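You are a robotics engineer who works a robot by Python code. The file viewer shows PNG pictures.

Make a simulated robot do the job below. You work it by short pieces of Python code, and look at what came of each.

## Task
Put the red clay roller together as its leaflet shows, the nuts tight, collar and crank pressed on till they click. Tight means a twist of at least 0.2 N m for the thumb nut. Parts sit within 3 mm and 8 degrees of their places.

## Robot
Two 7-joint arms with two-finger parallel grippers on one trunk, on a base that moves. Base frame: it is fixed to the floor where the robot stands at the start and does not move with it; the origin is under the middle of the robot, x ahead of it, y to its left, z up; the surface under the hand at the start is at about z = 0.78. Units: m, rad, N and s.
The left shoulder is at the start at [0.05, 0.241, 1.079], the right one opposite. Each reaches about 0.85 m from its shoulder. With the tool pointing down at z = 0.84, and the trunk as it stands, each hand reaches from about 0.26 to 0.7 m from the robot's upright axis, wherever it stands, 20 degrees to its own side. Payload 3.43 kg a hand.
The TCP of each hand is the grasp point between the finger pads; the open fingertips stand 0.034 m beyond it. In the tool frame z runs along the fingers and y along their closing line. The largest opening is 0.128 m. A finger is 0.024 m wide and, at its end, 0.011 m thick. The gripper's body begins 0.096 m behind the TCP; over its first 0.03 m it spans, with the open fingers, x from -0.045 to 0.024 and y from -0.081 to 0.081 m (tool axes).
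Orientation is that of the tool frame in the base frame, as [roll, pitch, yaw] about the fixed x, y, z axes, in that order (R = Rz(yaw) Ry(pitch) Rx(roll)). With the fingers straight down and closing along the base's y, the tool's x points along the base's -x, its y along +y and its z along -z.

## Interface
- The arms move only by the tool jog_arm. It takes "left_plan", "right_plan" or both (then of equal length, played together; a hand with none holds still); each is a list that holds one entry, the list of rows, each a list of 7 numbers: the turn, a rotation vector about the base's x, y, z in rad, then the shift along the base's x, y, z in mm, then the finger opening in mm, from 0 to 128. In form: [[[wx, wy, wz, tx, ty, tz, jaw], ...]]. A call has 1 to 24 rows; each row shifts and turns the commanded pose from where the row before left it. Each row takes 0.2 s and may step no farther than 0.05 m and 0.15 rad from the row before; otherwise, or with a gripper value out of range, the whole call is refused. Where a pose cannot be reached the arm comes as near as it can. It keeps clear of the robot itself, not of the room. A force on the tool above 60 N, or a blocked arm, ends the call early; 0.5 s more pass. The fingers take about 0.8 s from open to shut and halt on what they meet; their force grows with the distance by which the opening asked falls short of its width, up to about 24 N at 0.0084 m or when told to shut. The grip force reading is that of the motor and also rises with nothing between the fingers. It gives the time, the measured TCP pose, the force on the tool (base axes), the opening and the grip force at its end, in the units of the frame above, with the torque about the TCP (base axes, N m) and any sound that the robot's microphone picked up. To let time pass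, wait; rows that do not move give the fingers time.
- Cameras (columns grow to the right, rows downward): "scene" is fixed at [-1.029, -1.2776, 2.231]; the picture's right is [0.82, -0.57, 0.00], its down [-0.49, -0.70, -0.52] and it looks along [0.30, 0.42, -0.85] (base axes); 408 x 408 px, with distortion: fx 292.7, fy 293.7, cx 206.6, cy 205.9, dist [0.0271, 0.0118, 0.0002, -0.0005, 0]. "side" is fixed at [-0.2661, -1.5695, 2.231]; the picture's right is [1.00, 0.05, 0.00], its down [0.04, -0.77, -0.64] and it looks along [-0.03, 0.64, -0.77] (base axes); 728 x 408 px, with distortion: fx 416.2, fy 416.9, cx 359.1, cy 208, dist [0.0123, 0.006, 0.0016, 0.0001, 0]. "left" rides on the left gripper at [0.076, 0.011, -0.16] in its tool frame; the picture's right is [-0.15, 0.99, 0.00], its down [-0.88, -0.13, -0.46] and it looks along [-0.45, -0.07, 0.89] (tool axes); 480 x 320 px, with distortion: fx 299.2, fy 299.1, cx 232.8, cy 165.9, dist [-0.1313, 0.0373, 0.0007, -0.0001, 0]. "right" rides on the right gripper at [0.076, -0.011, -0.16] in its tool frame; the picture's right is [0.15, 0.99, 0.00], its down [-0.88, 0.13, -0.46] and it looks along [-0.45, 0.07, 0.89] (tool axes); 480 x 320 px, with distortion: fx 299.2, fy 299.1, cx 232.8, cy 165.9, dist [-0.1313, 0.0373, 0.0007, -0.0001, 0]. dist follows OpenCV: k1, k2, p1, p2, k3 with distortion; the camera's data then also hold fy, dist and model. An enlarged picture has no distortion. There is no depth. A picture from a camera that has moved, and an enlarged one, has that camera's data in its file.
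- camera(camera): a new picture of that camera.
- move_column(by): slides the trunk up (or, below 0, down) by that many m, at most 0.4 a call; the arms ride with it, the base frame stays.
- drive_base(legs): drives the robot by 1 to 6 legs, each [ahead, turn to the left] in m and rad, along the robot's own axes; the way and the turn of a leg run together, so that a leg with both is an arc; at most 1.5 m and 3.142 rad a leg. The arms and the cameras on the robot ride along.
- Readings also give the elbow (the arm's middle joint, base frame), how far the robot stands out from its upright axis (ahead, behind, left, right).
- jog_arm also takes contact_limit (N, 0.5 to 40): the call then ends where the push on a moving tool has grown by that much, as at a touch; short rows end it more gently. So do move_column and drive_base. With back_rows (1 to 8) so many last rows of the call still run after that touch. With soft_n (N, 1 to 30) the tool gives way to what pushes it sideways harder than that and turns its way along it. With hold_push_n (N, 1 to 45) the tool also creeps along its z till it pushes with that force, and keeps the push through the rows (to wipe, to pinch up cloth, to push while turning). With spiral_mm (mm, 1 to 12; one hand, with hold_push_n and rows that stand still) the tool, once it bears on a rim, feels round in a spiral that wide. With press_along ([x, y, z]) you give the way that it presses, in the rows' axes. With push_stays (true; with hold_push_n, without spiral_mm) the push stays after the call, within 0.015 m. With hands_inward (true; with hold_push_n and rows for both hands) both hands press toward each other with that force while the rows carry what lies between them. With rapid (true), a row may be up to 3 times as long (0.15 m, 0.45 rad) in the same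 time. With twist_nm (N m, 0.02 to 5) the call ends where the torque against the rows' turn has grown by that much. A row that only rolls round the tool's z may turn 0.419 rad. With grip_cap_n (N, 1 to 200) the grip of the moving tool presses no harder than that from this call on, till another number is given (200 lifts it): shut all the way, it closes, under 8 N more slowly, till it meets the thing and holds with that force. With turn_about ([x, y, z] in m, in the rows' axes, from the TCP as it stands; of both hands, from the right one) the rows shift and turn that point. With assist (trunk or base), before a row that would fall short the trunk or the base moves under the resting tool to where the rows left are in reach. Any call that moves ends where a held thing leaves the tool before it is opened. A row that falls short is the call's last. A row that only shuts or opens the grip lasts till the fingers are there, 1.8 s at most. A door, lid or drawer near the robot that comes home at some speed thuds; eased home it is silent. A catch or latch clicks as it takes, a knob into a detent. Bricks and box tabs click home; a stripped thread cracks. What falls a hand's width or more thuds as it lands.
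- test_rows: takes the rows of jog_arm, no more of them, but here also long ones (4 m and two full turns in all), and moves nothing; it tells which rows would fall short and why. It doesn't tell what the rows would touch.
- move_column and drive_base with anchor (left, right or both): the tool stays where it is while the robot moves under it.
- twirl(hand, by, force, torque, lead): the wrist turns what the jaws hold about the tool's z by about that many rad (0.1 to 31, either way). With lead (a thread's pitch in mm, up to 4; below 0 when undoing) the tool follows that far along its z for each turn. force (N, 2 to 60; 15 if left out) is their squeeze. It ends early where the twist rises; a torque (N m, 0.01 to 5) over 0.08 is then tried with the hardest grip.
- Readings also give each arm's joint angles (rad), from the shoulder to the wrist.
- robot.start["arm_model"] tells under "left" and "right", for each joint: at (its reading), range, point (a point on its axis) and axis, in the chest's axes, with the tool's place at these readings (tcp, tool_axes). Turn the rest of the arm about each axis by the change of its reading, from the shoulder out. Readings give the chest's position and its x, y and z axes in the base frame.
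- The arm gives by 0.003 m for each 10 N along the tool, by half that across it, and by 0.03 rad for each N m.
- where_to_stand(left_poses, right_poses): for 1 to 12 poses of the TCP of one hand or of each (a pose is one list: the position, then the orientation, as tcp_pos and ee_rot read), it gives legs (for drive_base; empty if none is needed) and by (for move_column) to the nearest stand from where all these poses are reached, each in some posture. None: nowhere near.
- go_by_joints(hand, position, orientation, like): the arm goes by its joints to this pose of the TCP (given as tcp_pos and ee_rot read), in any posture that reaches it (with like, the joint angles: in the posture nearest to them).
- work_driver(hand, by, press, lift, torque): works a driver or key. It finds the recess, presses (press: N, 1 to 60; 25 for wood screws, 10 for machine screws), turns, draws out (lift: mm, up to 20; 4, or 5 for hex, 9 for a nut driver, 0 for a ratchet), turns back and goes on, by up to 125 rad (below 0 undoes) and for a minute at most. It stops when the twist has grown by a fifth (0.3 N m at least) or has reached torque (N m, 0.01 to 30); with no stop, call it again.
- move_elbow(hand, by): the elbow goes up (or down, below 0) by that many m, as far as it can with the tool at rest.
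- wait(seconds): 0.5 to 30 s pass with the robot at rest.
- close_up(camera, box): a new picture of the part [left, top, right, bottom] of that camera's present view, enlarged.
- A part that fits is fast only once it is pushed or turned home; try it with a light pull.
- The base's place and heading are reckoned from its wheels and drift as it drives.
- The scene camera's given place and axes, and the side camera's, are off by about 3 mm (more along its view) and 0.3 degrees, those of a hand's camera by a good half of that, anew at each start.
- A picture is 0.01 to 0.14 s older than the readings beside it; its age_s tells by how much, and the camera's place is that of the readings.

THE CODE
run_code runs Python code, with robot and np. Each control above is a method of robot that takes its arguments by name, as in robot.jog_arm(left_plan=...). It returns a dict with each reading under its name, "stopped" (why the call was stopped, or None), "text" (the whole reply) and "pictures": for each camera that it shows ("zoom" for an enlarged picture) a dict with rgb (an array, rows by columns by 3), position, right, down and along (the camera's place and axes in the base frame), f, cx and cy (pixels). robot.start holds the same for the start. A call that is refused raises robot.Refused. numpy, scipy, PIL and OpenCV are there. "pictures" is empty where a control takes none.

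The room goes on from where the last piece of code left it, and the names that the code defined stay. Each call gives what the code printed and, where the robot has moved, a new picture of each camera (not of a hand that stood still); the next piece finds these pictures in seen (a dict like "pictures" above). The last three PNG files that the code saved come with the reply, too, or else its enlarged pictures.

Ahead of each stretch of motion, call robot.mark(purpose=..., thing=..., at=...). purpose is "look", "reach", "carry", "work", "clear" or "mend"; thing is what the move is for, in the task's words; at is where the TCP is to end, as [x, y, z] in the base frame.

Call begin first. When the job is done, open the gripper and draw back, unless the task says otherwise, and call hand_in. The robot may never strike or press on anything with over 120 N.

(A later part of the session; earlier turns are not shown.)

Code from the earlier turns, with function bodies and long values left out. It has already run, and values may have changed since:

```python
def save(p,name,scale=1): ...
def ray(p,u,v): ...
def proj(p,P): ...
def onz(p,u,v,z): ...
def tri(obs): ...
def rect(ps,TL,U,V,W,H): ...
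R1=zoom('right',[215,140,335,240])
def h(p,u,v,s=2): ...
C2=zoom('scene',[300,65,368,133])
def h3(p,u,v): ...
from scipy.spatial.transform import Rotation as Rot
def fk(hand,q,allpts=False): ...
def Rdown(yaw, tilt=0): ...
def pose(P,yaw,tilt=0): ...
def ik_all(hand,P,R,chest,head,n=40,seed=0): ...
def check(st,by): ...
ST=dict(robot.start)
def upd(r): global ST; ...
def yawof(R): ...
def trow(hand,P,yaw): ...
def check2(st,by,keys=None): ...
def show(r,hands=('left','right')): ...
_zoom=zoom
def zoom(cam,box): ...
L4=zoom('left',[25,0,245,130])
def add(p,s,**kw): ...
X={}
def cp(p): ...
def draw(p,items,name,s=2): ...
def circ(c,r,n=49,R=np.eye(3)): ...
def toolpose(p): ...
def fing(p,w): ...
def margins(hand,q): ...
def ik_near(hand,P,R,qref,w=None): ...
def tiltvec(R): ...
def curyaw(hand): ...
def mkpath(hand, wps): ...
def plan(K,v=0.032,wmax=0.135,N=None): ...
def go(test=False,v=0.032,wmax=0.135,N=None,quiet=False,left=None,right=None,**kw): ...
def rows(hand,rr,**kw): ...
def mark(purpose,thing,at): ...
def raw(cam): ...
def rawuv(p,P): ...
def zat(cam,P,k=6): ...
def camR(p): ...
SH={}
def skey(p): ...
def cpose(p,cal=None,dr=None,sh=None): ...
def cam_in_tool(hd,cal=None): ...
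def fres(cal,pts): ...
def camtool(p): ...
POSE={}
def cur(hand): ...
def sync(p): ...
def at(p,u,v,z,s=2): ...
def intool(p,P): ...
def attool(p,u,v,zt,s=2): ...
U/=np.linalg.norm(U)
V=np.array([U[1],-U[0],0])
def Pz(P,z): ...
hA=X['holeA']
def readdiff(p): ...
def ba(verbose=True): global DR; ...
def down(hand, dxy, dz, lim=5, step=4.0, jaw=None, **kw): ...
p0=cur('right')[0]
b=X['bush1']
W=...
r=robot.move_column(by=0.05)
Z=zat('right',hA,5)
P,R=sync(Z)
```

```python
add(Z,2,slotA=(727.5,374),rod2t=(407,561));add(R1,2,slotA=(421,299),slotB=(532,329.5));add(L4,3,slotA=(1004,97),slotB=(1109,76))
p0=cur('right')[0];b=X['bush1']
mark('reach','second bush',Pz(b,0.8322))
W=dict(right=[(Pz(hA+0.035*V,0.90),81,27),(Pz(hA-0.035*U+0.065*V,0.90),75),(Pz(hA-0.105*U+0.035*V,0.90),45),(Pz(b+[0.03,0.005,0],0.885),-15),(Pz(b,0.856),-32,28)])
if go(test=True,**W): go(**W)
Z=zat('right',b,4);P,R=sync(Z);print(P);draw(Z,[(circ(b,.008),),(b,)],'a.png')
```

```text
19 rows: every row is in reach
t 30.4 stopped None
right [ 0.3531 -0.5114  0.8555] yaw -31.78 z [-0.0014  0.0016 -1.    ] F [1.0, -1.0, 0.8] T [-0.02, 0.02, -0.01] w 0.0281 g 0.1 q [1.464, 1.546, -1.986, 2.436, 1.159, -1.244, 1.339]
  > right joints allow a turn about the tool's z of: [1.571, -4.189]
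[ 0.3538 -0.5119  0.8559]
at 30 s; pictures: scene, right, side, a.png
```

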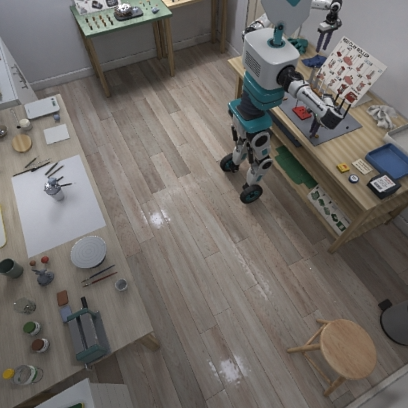

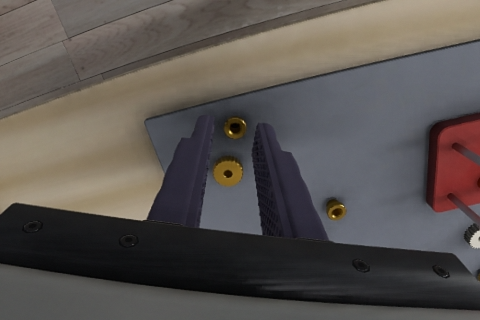

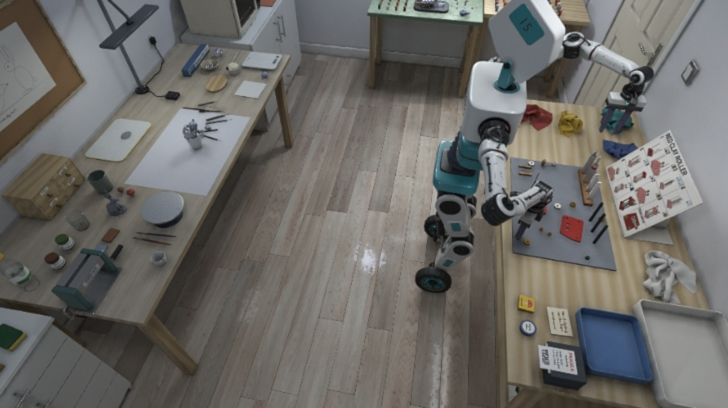

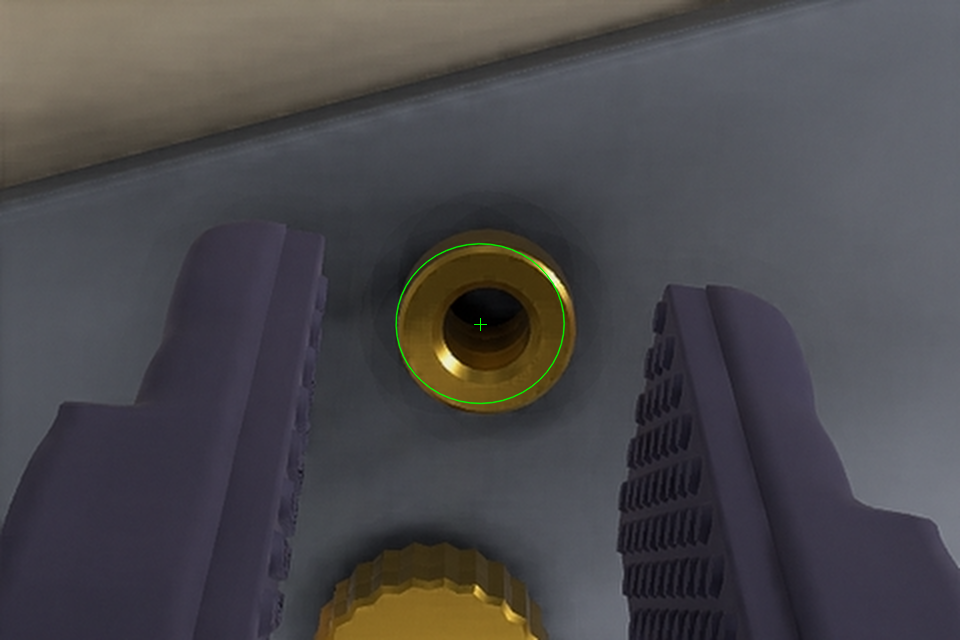

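```python
def readpose(hd): return np.array(ST[hd+'_tcp_pos'],float),Rot.from_euler('xyz',ST[hd+'_ee_rot']).as_matrix()
def tag(p,cam):
    p['cam']=cam;p['t']=ST['t']
    if cam in('left','right'):
        p['tcp'],p['R']=readpose(cam)
        if skey(p) not in SH:
            dp,dw,l=readdiff(p);SH[skey(p)]=np.r_[dp/2-np.cross(dw/2,l),dw/2]
    return p
def zoom(cam,box): return tag(_zoom(cam,box),cam)
def raw(cam): return tag(robot.camera(camera=cam)['pictures'][cam],cam)
def sync(p):
    P,R=camtool(p);POSE[p['cam']]=(ST['t'],P,R);return P,R
Z=zat('right',b,4);add(Z,2,bush1=(487,332));D=ba(['bush1','slotA','slotB']);P,R=sync(Z)
b=at(Z,487,332,X['bush1'][2]);print(b,P)
go(right=[(Pz(b,0.8318),-32,27)],v=0.015)
rows('right',[[0,0,0,0,0,0,0]]);
Z=zat('right',b,6);P,R=sync(Z);print(P,R[:,2]);draw(Z,[(circ(b,.008),),(b,),(P+R[:,2]*(P[2]-b[2]),(255,0,0))],'a.png')
```

```text
bush1 [ 0.3551 -0.5118  0.803 ] sd [0.3 0.3 0.9] worst ('si0', [0.21, -0.31])
slotA [ 0.4619 -0.3213  0.8055] sd [0.3 0.4 1.1] worst ('le7', [-0.04, -0.1])
slotB [ 0.4662 -0.2942  0.8053] sd [0.4 0.4 1.2] worst ('le7', [0.03, -0.03])
left [ 0.4353 -0.7318 -0.2226 -0.6506  0.2234  1.0846] sd [0.3 0.4 0.8 1.3 1.3 0.9]
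right [-0.4525  0.7333  1.0231 -0.3659 -0.8288  0.0481] sd [0.3 0.4 0.8 1.2 1.2 0.8]
rms 0.4797734290426876 cost 45.40042880857148
[ 0.3551 -0.5118  0.803 ] [ 0.353  -0.512   0.8556]
t 31.6 stopped None
right [ 0.3557 -0.5133  0.8326] yaw -32.12 z [-0.0048 -0.0001 -1.    ] F [0.6, -0.8, -0.1] T [0.0, 0.01, 0.0] w 0.0281 g 0.0 q [1.41, 1.496, -2.016, 2.386, 1.098, -1.18, 1.374]
  > right joints allow a turn about the tool's z of: [1.571, -4.363]
t 32.4 stopped None
right [ 0.3553 -0.5137  0.8338] yaw -32.12 z [-0.0031 -0.0011 -1.    ] F [0.2, -0.8, 1.3] T [0.02, -0.03, 0.02] w 0.0162 g 23.9 q [1.41, 1.497, -2.016, 2.386, 1.1, -1.182, 1.374]
  > right joints allow a turn about the tool's z of: [1.571, -4.363]
[ 0.3556 -0.5129  0.8337] [-0.0019  0.0009 -1.    ]
at 32 s; pictures: scene, right, side, a.png
```

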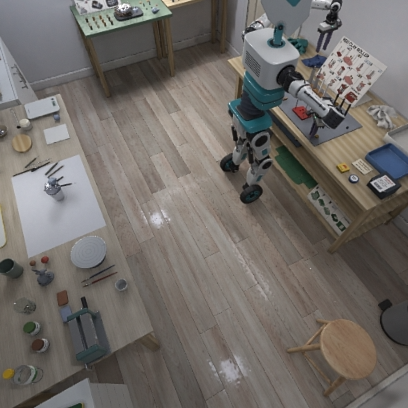

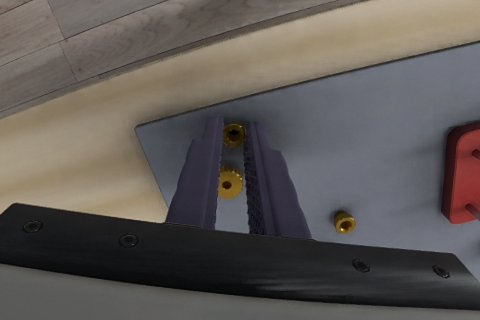

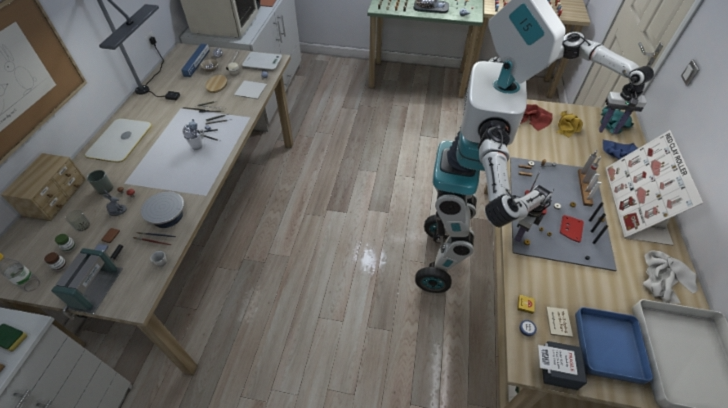

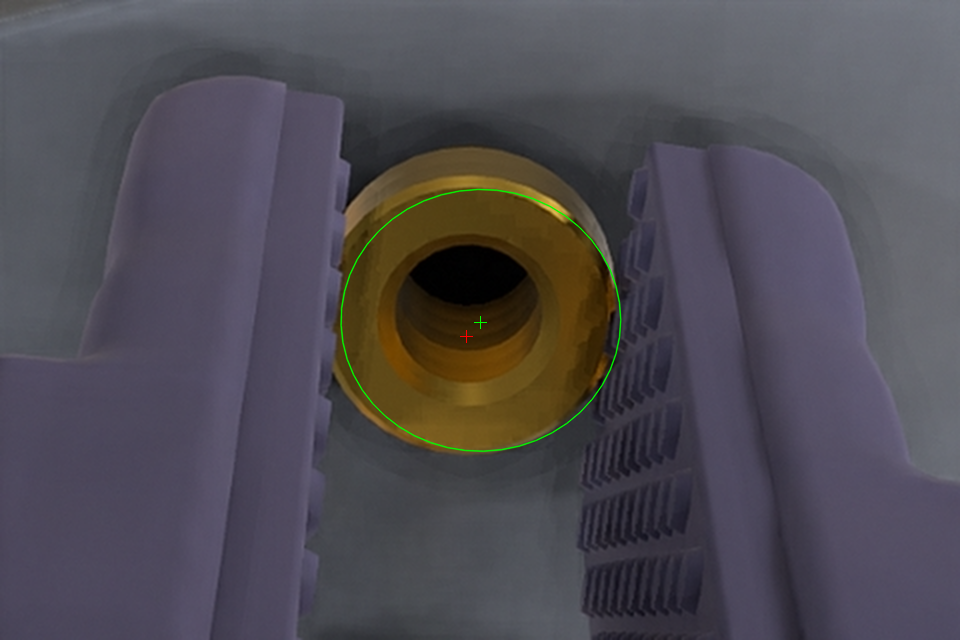

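```python
off=attool(Z,469,320,0.030);print(off);hB=X['holeB'];yw=-92
tgt=Pz(hB,0.861)-Rdown(yw)@np.r_[off[:2],0];p0=cur('right')[0]
mark('carry','second bush',Pz(tgt,0.841))
W=dict(right=[(Pz(p0+[0.004,0.002,0],0.862),-33,0),(Pz(hA-0.11*U+0.0*V,0.895),-62),(Pz(hA-0.04*U+0.062*V,0.895),-85),(Pz(hB-0.005*U+0.035*V,0.89),yw),(Pz(tgt+0.003*V,0.873),yw),(tgt,yw)])
if go(test=True,v=0.028,**W):
    go(v=0.028,**W)
    Z=zat('right',hB,5);P,R=sync(Z);print(P,R[:,2]);draw(Z,[(circ(hB,.0074),),(circ(hA+[0,0,.006],.008),),(P+R@off,(255,0,0))],'a.png')
    Zw=zat('right',hB,2);draw(Zw,[(X[k],) for k in('slotA','slotB','rod3t','gear1')],'b.png',3)
```

```text
[ 0.0013 -0.      0.03  ]
16 rows: every row is in reach
t 36.0 stopped None
right [ 0.4883 -0.2995  0.8622] yaw -91.71 z [-0.0016  0.     -1.    ] F [-1.3, 0.0, 0.0] T [-0.02, -0.03, -0.02] w 0.0162 g 23.6 q [1.485, 0.548, -1.859, 2.061, 1.346, -1.314, 2.981]
  > right joints allow a turn about the tool's z of: [0.0, -5.934]
[ 0.4884 -0.299   0.8623] [-0.0015 -0.0002 -1.    ]
at 36 s; pictures: scene, right, side, a.png, b.png
```

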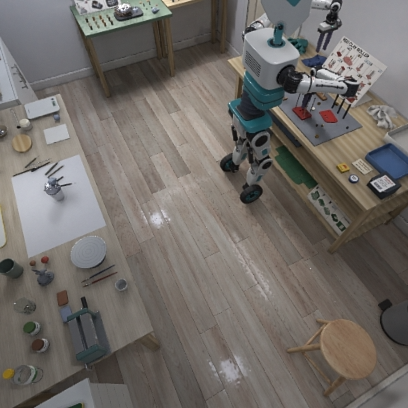

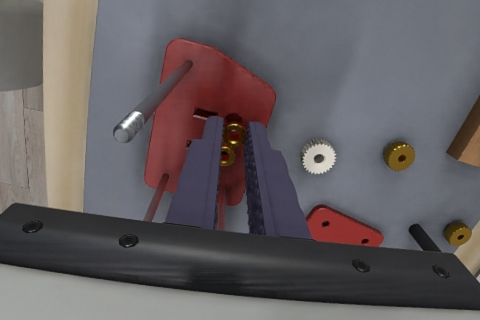

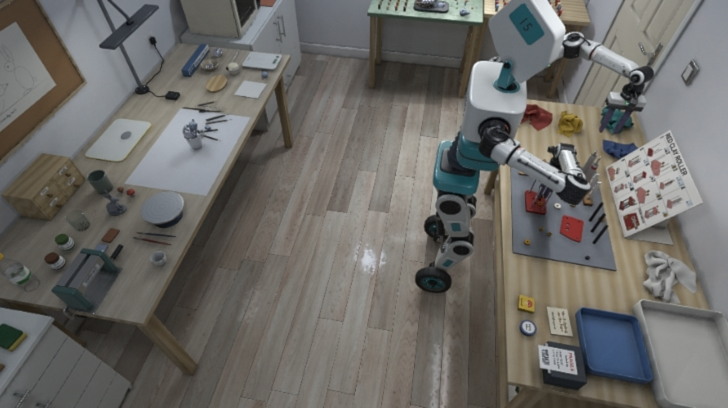

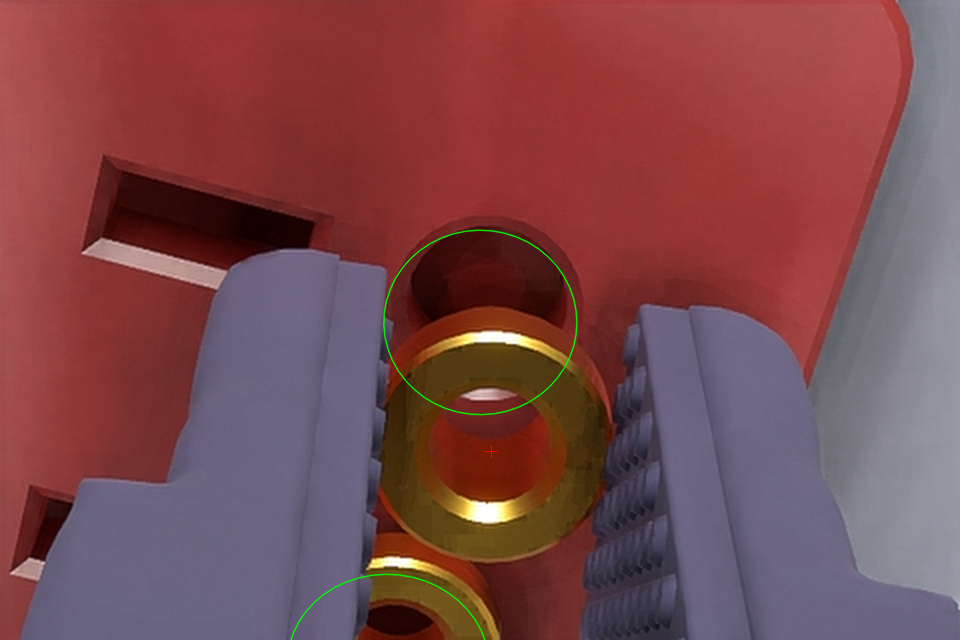

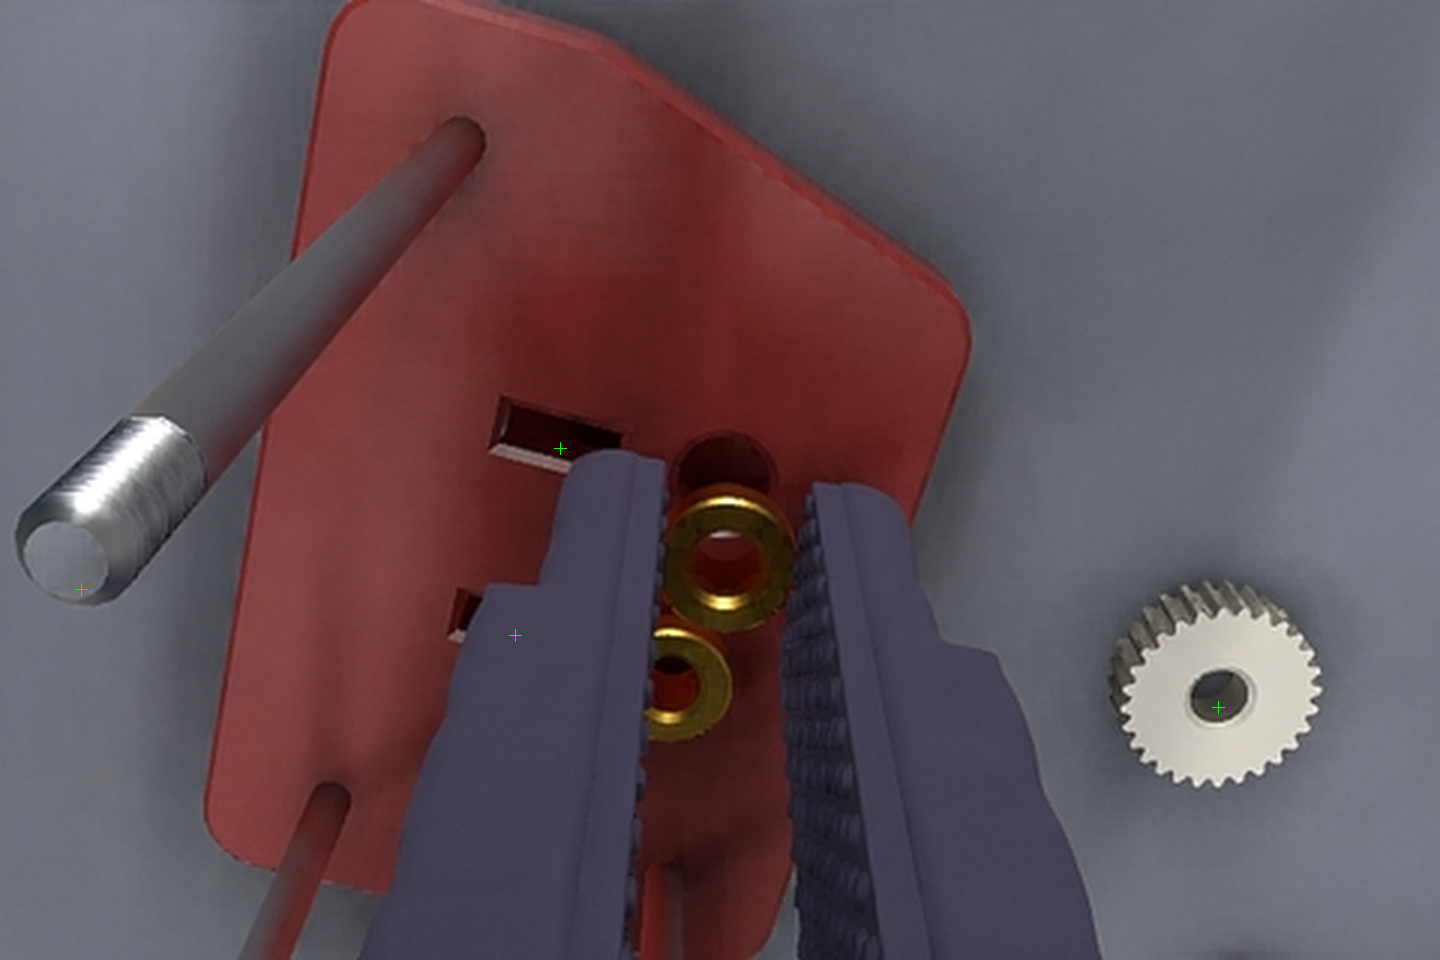

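```python
add(Z,2,holeB=(487,305),slotB=(209,234));add(Zw,3,rod3t=(65,559),gear1=(1219,698))
Zn=zat('right',[0.68,-0.37,0.80],2.2);draw(Zn,[(X[k],) for k in('nut2','tp1')],'c.png',3)
D=ba(['holeA','holeB','slotA','slotB','rod1t','rod2t','rod3t']);P,R=sync(Z)
t=intool(Z,at(Z,487,305,X['holeB'][2]));print(t,attool(Z,491,453,.030))
d=R@np.r_[(t-attool(Z,491,453,.030))[:2],0];print(d)
down('right',d,t[2]-0.036+0.003,lim=5,step=3)
Z=zat('right',hB,6);P,R=sync(Z);print(P);draw(Z,[(circ(P+R@off,.008),(0,255,255))],'a.png')
```

```text
holeA [ 0.4834 -0.3248  0.8052] sd [0.3 0.3 0.9] worst ('le0', [-0.01, 0.43])
holeB [ 0.4879 -0.2974  0.805 ] sd [0.3 0.3 0.9] worst ('le0', [0.34, 0.6])
rod2t [ 0.4861 -0.3587  0.9445] sd [0.3 0.3 0.8] worst ('si0', [0.31, -0.42])
rod3t [ 0.4516 -0.2583  0.9437] sd [0.3 0.4 0.9] worst ('si0', [-0.63, -0.46])
rod1t [ 0.4367 -0.351   0.9445] sd [0.3 0.4 0.8] worst ('sc0', [0.75, -0.71])
slotA [ 0.462  -0.3211  0.8051] sd [0.3 0.3 1. ] worst ('le7', [-0.08, -0.12])
slotB [ 0.4664 -0.2941  0.805 ] sd [0.3 0.3 1. ] worst ('ri0', [-0.17, 0.14])
left [ 0.4141 -0.8267  0.0796 -1.1314  0.3329  1.1779] sd [0.3 0.4 0.7 1.3 1.3 0.9]
right [-0.3645  0.7858  1.3686 -0.1945 -1.2074 -0.062 ] sd [0.3 0.4 0.7 1.1 1.1 0.8]
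rms 0.4984879582319216 cost 51.288655553369665
[ 0.0024 -0.0004  0.0574] [0.0011 0.     0.03  ]
[-0.0004  0.0013  0.    ]
t 38.4 stopped stopped in row 9 (right hand): the force on the tool changed by as much as was asked; the commanded pose now lies on the row's line, as far along as the tool got
right [ 0.487  -0.2981  0.8411] yaw -91.71 z [-0.0016  0.     -1.    ] F [-0.6, 0.1, 0.4] T [0.01, -0.04, 0.02] w 0.0162 g 24.0 q [1.44, 0.536, -1.881, 2.032, 1.297, -1.29, 2.981]
  > right joints allow a turn about the tool's z of: [0.0, -5.934]
  > stopped in row 9 (right hand): the force on the tool changed by as much as was asked; the commanded pose now lies on the row's line, as far along as the tool got
cam pose [ 0.4872 -0.2975  0.8413]
[ 0.4872 -0.2975  0.8413]
at 38 s; pictures: scene, right, side, c.png, a.png
```

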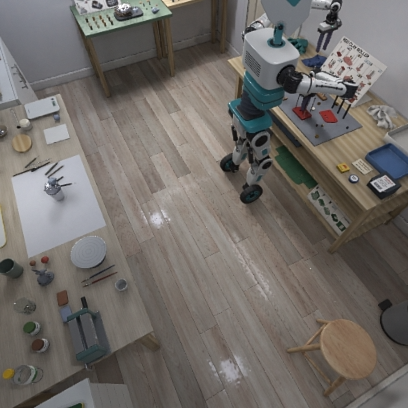

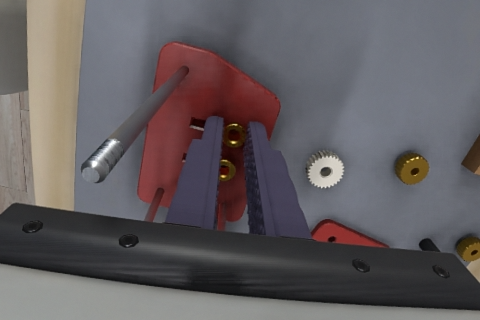

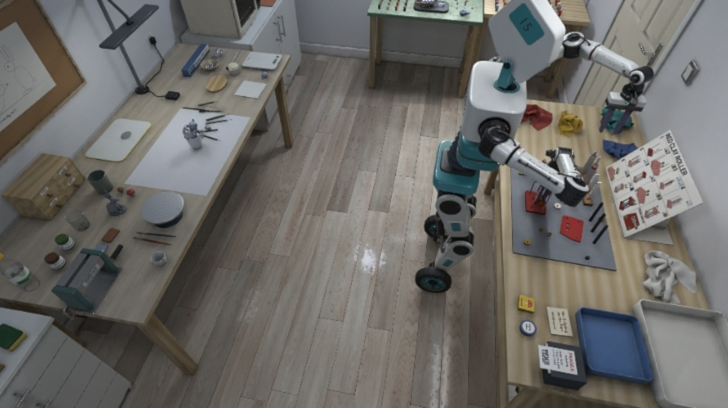

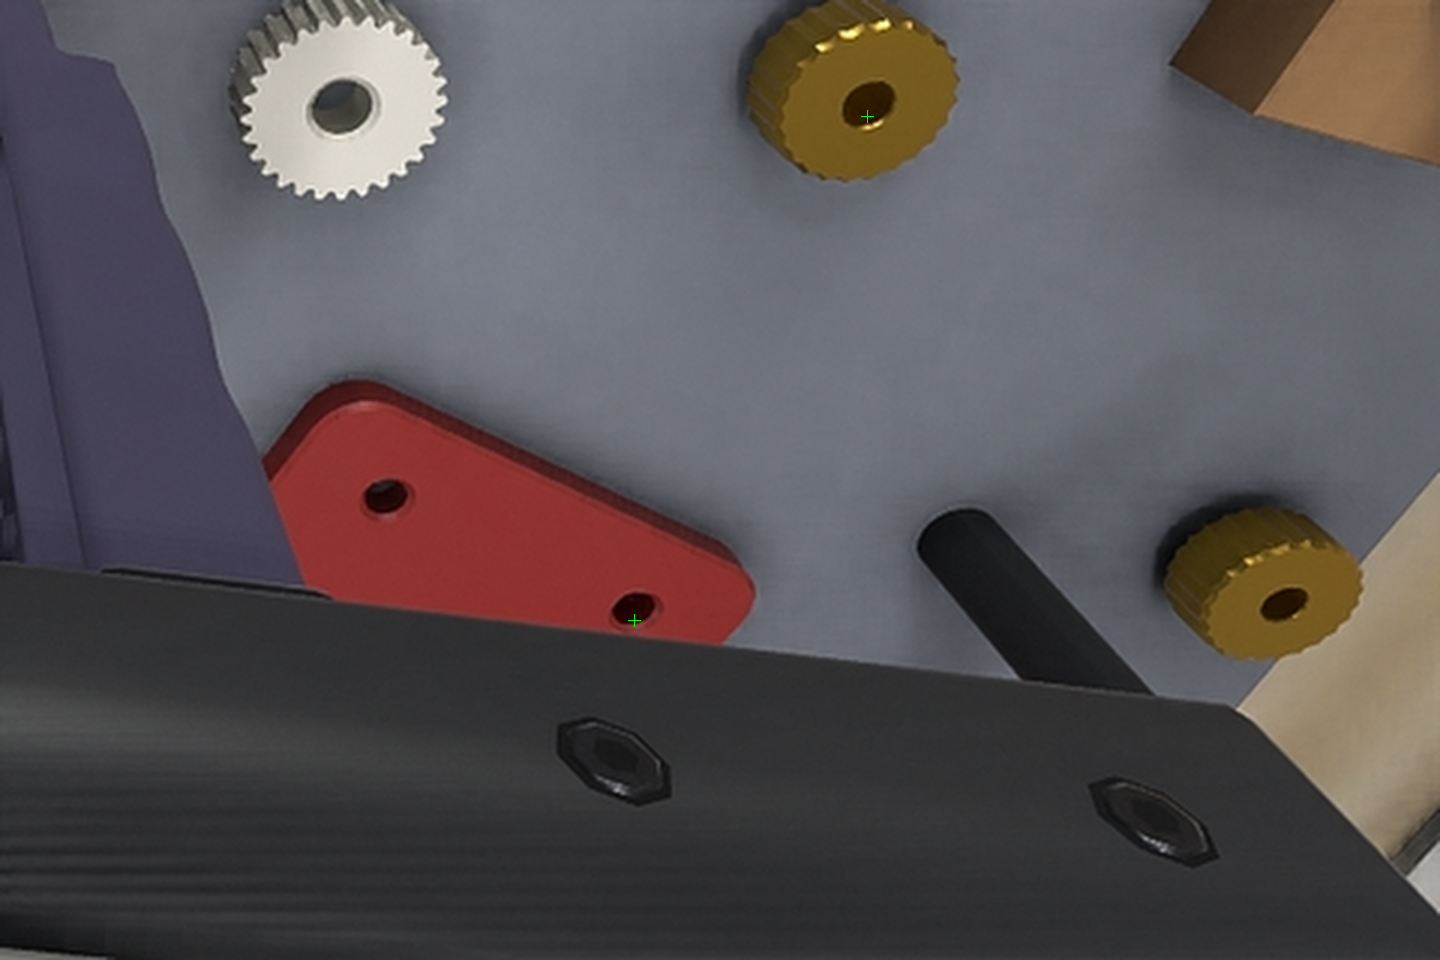

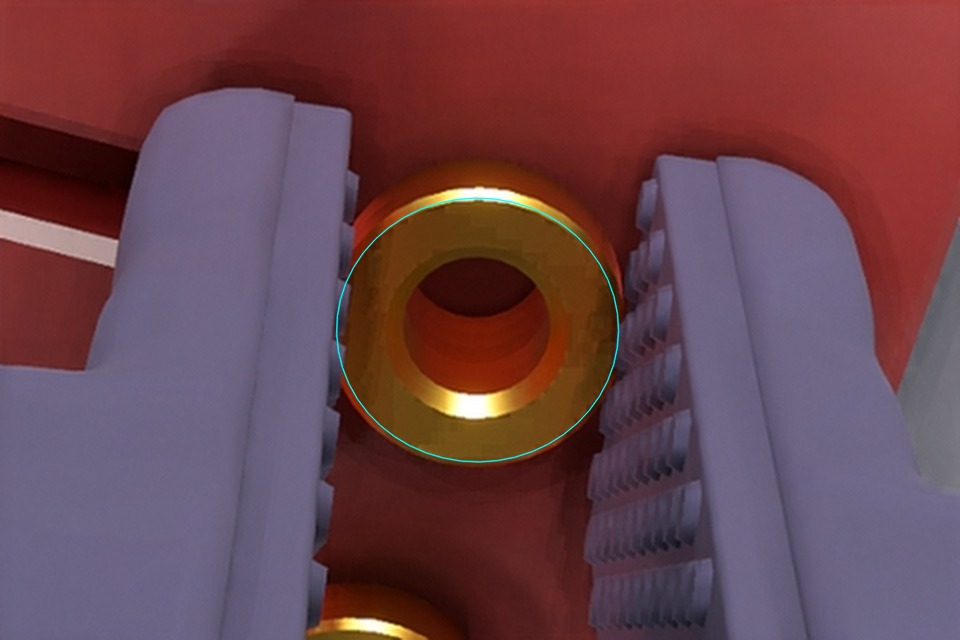

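```python
add(Zn,3,nut2=(869,105),tp2=(387,498),tp1=(637,612),nut3=(1285,605),gear1=(344,108));add(C2,3,nut3=(668,690))
p0=cur('right')[0];rB=(X['rolBs']+X['rolBt'])/2
mark('clear','second bush',[0.60,-0.52,1.01])
rows('right',[[0,0,0,0,0,0,26]])
sync(raw('left'))
W=dict(right=[(Pz(p0,0.868),-92,26),(Pz(hB+0.04*V,0.92),-90),(Pz(hA-0.03*U+0.075*V,0.97),-70),([0.60,-0.52,1.01],-9,26)],left=[(Pz(rB,1.0),81,46),(Pz(rB,0.923),81,46)])
mark('reach','plain roller',Pz(rB,0.923))
if go(test=True,**W):
    go(**W)
    Z=zat('left',Pz(rB,0.917),3);P,R=sync(Z);print(P,R[:,2]);draw(Z,[(circ(X['rolBs'],.013),),(X['rolBt'],),(circ(Pz(rB,0.809),.013),)],'a.png',3)
```

```text
t 39.1 stopped None
right [ 0.4869 -0.2982  0.841 ] yaw -91.71 z [-0.0016  0.     -1.    ] F [0.5, -0.1, 0.4] T [0.0, -0.04, 0.02] w 0.0258 g 0.0 q [1.44, 0.536, -1.881, 2.032, 1.297, -1.29, 2.981]
  > right joints allow a turn about the tool's z of: [0.0, -5.934]
16 rows: every row is in reach
t 42.7 stopped None
left [ 0.7292 -0.1171  0.9233] yaw 81.28 z [-0.0024  0.0014 -1.    ] F [-0.5, -0.1, 0.2] T [-0.03, -0.02, 0.04] w 0.046 g 0.1 q [1.679, 0.349, -1.916, 1.244, -1.368, 1.314, -0.698]
right [ 0.601  -0.5206  1.0119] yaw -9.43 z [-0.0021 -0.0003 -1.    ] F [0.2, 0.0, -0.6] T [-0.01, 0.0, 0.0] w 0.0258 g 0.0 q [1.719, 0.906, -1.648, 1.607, 1.665, -1.611, 0.691]
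  > left joints allow a turn about the tool's z of: [2.269, -3.84]
  > right joints allow a turn about the tool's z of: [2.269, -3.665]
[ 0.729  -0.1176  0.9231] [-0.002  0.001 -1.   ]
at 43 s; pictures: scene, right, left, side, a.png
```

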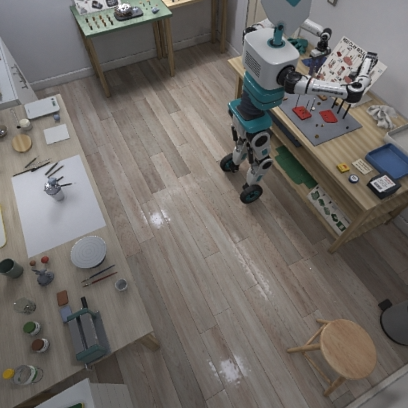

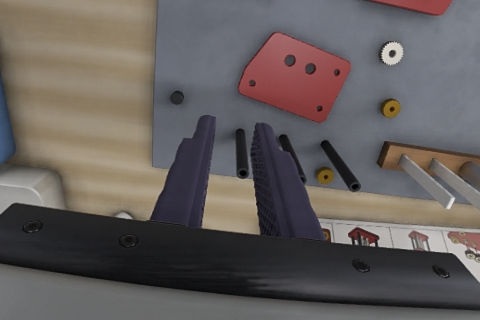

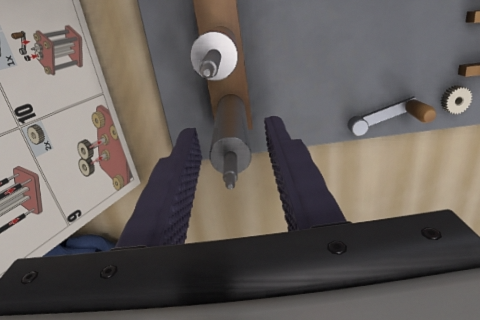

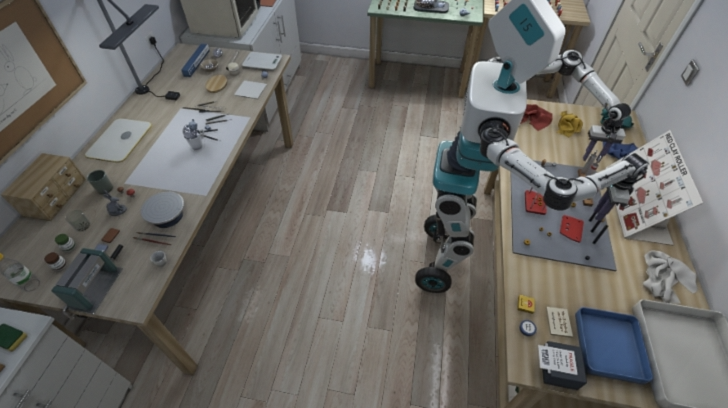

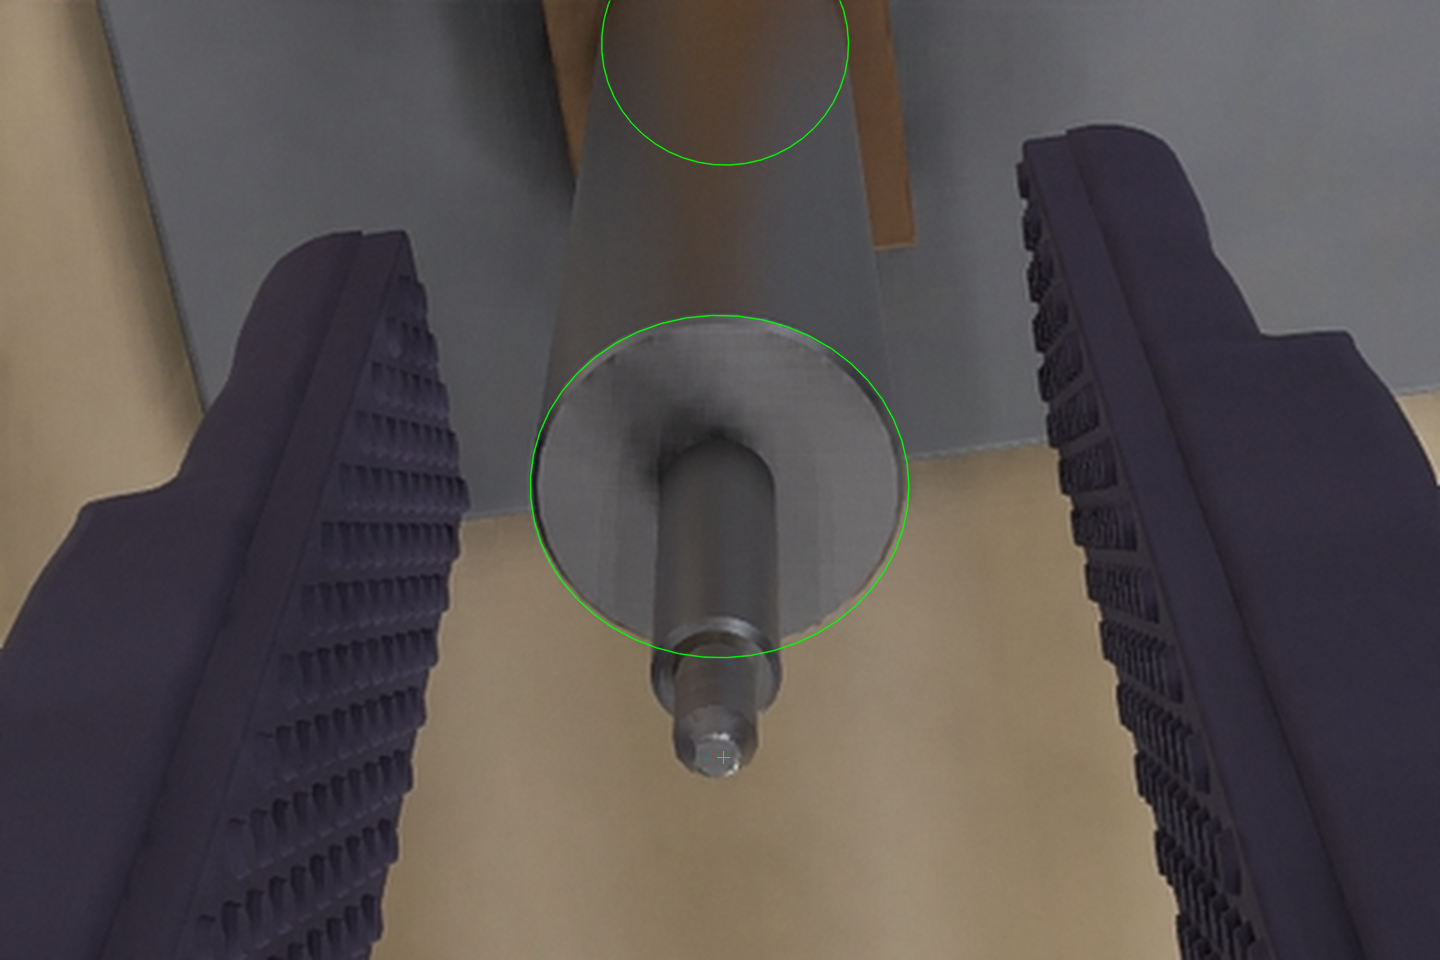

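```python
add(Z,3,rolBs=(717,488),rolBt=(717,756))
Zl=zat('left',X['rolAt']-[0,0,.02],4);draw(Zl,[(X['rolAs'],),(X['rolAt'],)],'a.png',2)
Zr=zat('right',X['sp2t']+[0,0.0,-0.03],3);draw(Zr,[(X[k],) for k in('sp1t','sp2t','sp3t')],'b.png',3)
Zr2=zat('right',[0.66,-0.31,0.83],2);draw(Zr2,[(X[k],) for k in('strip1t','strip2t','nut2','gear1','tp1','tp2')],'c.png',3)
```

```text
at 43 s; pictures: a.png, b.png, c.png
```

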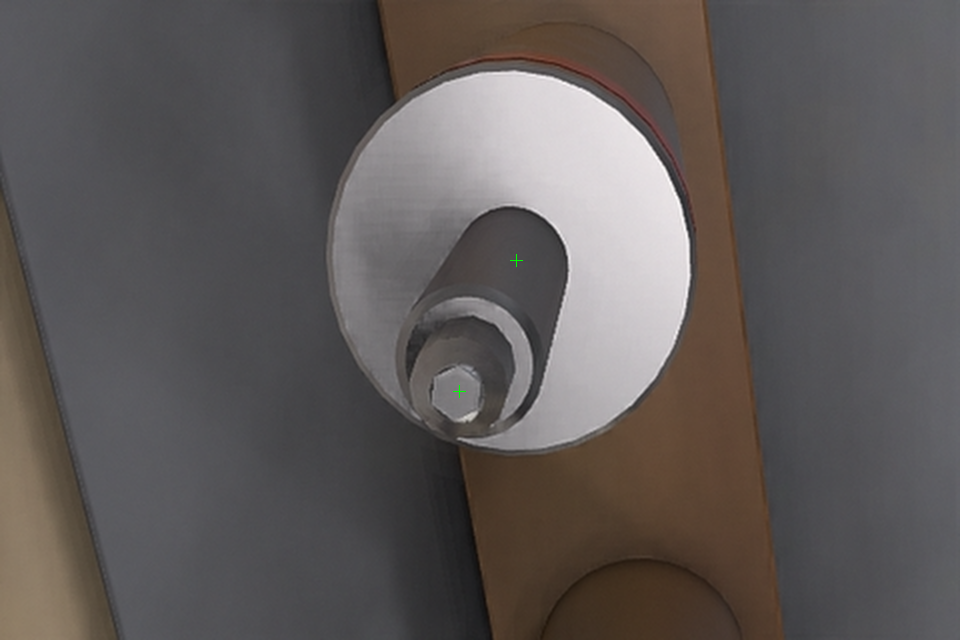

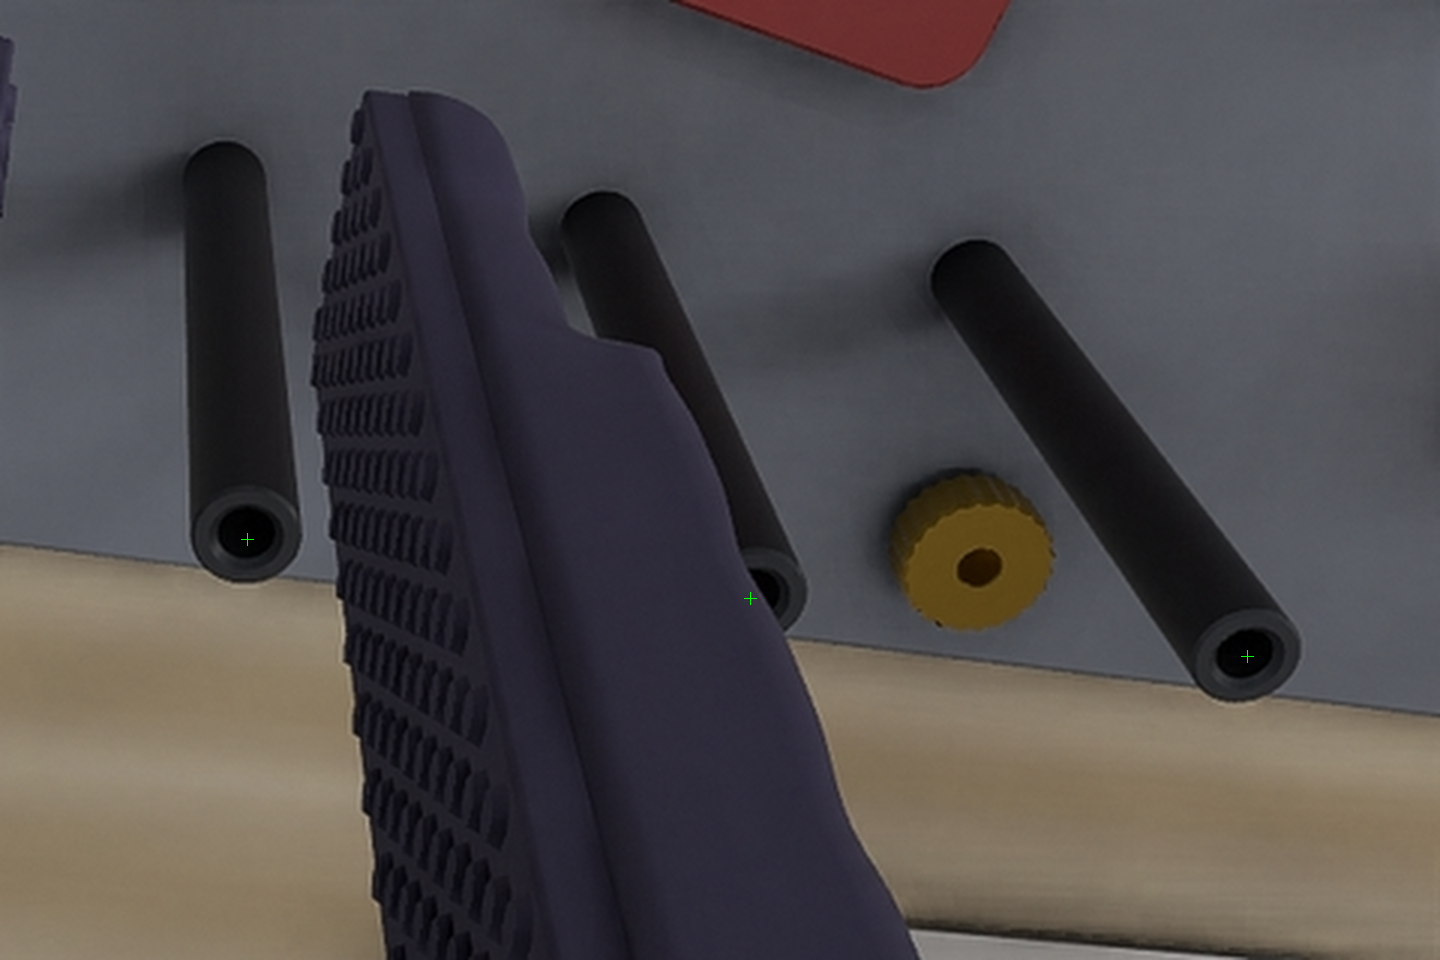

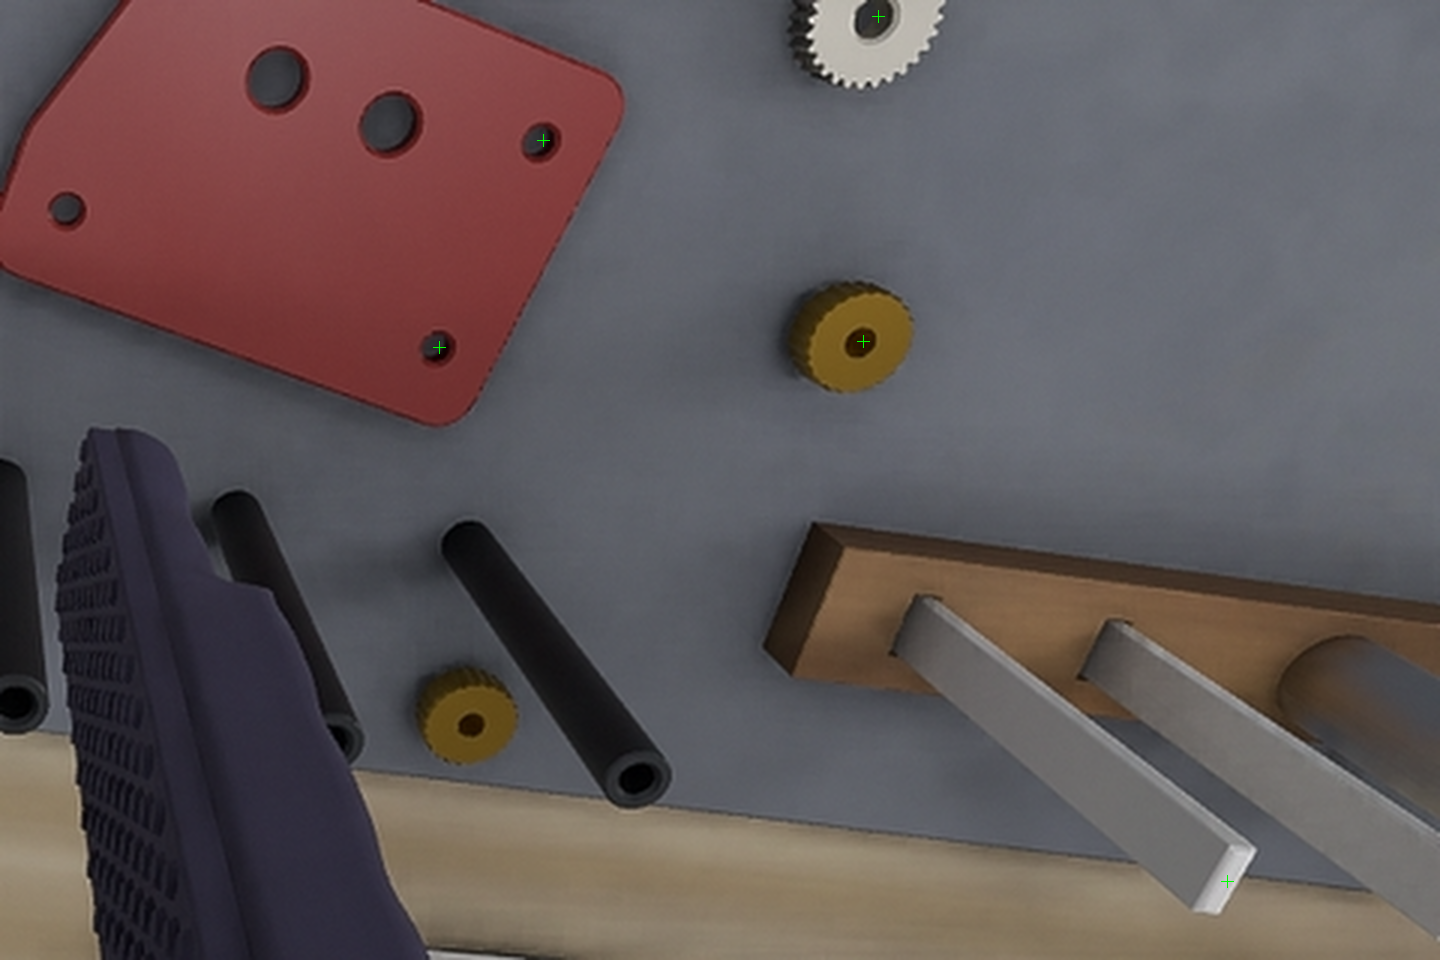

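```python
add(Zl,2,rolAs=(512,262),rolAt=(457,395))
add(Zr,3,sp3t=(246,536),sp1t=(1247,657),nut3=(980,566))
add(Zr2,3,tpB=(277,80),tpA=(390,125),tp2=(541,143),tp3=(67,211),tp1=(437,348),nut2=(861,343),strip2t=(1225,880))
D=ba(['rolAs','rolAt','rolBs','rolBt','sp1t','sp2t','sp3t','nut3','strip1t','strip2t','tp1','tp2','tp3','tpA','tpB'])
P,R=sync(Z);rB=(X['rolBs']+X['rolBt'])/2;print(intool(Z,X['rolBs']),intool(Z,X['rolBt']))
d=(rB-P)*1000
rows('left',[[0,0,0,d[0],d[1],0,36]])
rows('left',[[0,0,0,0,0,0,0]])
Z=zat('left',Pz(rB,0.89),2.5);P,R=sync(Z);print(P,R[:,2]);draw(Z,[(circ(X['rolBs'],.013),),(X['rolBt'],),(circ(Pz(rB,0.809),.013),)],'a.png',3)
```

```text
tpA [ 0.5832 -0.4246  0.7968] sd [0.3 0.3 0.9] worst ('ri42', [0.21, -0.09])
tpB [ 0.5733 -0.4504  0.7968] sd [0.3 0.3 0.9] worst ('si0', [0.29, 0.06])
tp2 [ 0.5875 -0.3908  0.7968] sd [0.3 0.3 0.9] worst ('le7', [0.45, 0.38])
tp3 [ 0.6006 -0.4964  0.7971] sd [0.4 0.4 0.9] worst ('le0', [-0.12, -0.61])
sp1t [ 0.6885 -0.3921  0.9049] sd [0.8 0.7 1.4] worst ('sc0', [-0.28, -0.29])
sp2t [ 0.6783 -0.4527  0.9066] sd [1.2 1.2 1.6] worst ('sc0', [-0.0, -0.01])
sp3t [ 0.6692 -0.5117  0.9063] sd [0.6 0.4 1.1] worst ('si0', [-0.32, 0.09])
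strip1t [ 0.7119 -0.2351  0.9183] sd [0.5 0.4 1. ] worst ('sc0', [0.7, 0.19])
strip2t [ 0.7043 -0.2845  0.9183] sd [0.4 0.4 0.9] worst ('sc0', [-0.06, 0.19])
tp1 [ 0.6341 -0.4086  0.797 ] sd [0.4 0.3 0.9] worst ('sc0', [-0.56, -0.32])
rolAt [ 0.721  -0.176   0.9678] sd [0.4 0.3 1. ] worst ('si0', [0.12, -0.15])
rolAs [ 0.7209 -0.1763  0.917 ] sd [0.4 0.3 1. ] worst ('si0', [-0.2, 0.28])
rolBt [ 0.73   -0.1174  0.9533] sd [0.4 0.5 1.1] worst ('si0', [0.1, 0.04])
rolBs [ 0.7302 -0.1173  0.9176] sd [0.4 0.5 1.2] worst ('si0', [-0.05, 0.13])
nut3 [ 0.7326 -0.3901  0.803 ] sd [0.5 0.4 1. ] worst ('sc0', [-0.19, 0.17])
left [ 0.3638 -0.8517  0.0578 -1.1509  0.5629  1.0961] sd [0.3 0.4 0.7 1.2 1.2 0.8]
right [-0.4404  0.8221  1.3411  0.1274 -0.9042  0.2002] sd [0.2 0.4 0.7 1.  1.  0.8]
rms 0.5030943600919129 cost 59.78826891207727
[-0.0004 -0.0013  0.0056] [-0.0003 -0.001  -0.0301]
t 43.5 stopped None
left [ 0.7307 -0.1167  0.9223] yaw 81.05 z [ 0.0007  0.0009 -1.    ] F [0.9, -0.4, 0.6] T [0.02, 0.01, 0.02] w 0.0358 g 0.0 q [1.676, 0.346, -1.915, 1.234, -1.368, 1.316, -0.71]
  > left joints allow a turn about the tool's z of: [2.269, -3.84]
t 44.3 stopped None
left [ 0.7307 -0.1167  0.9224] yaw 81.05 z [-0.0014  0.0012 -1.    ] F [0.0, -0.4, 0.4] T [0.02, 0.01, -0.01] w 0.0253 g 23.7 q [1.676, 0.346, -1.915, 1.232, -1.368, 1.316, -0.71]
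  > left joints allow a turn about the tool's z of: [2.269, -3.84]
[ 0.7312 -0.1169  0.9225] [-0.001   0.0017 -1.    ]
at 44 s; pictures: scene, left, side, a.png
```

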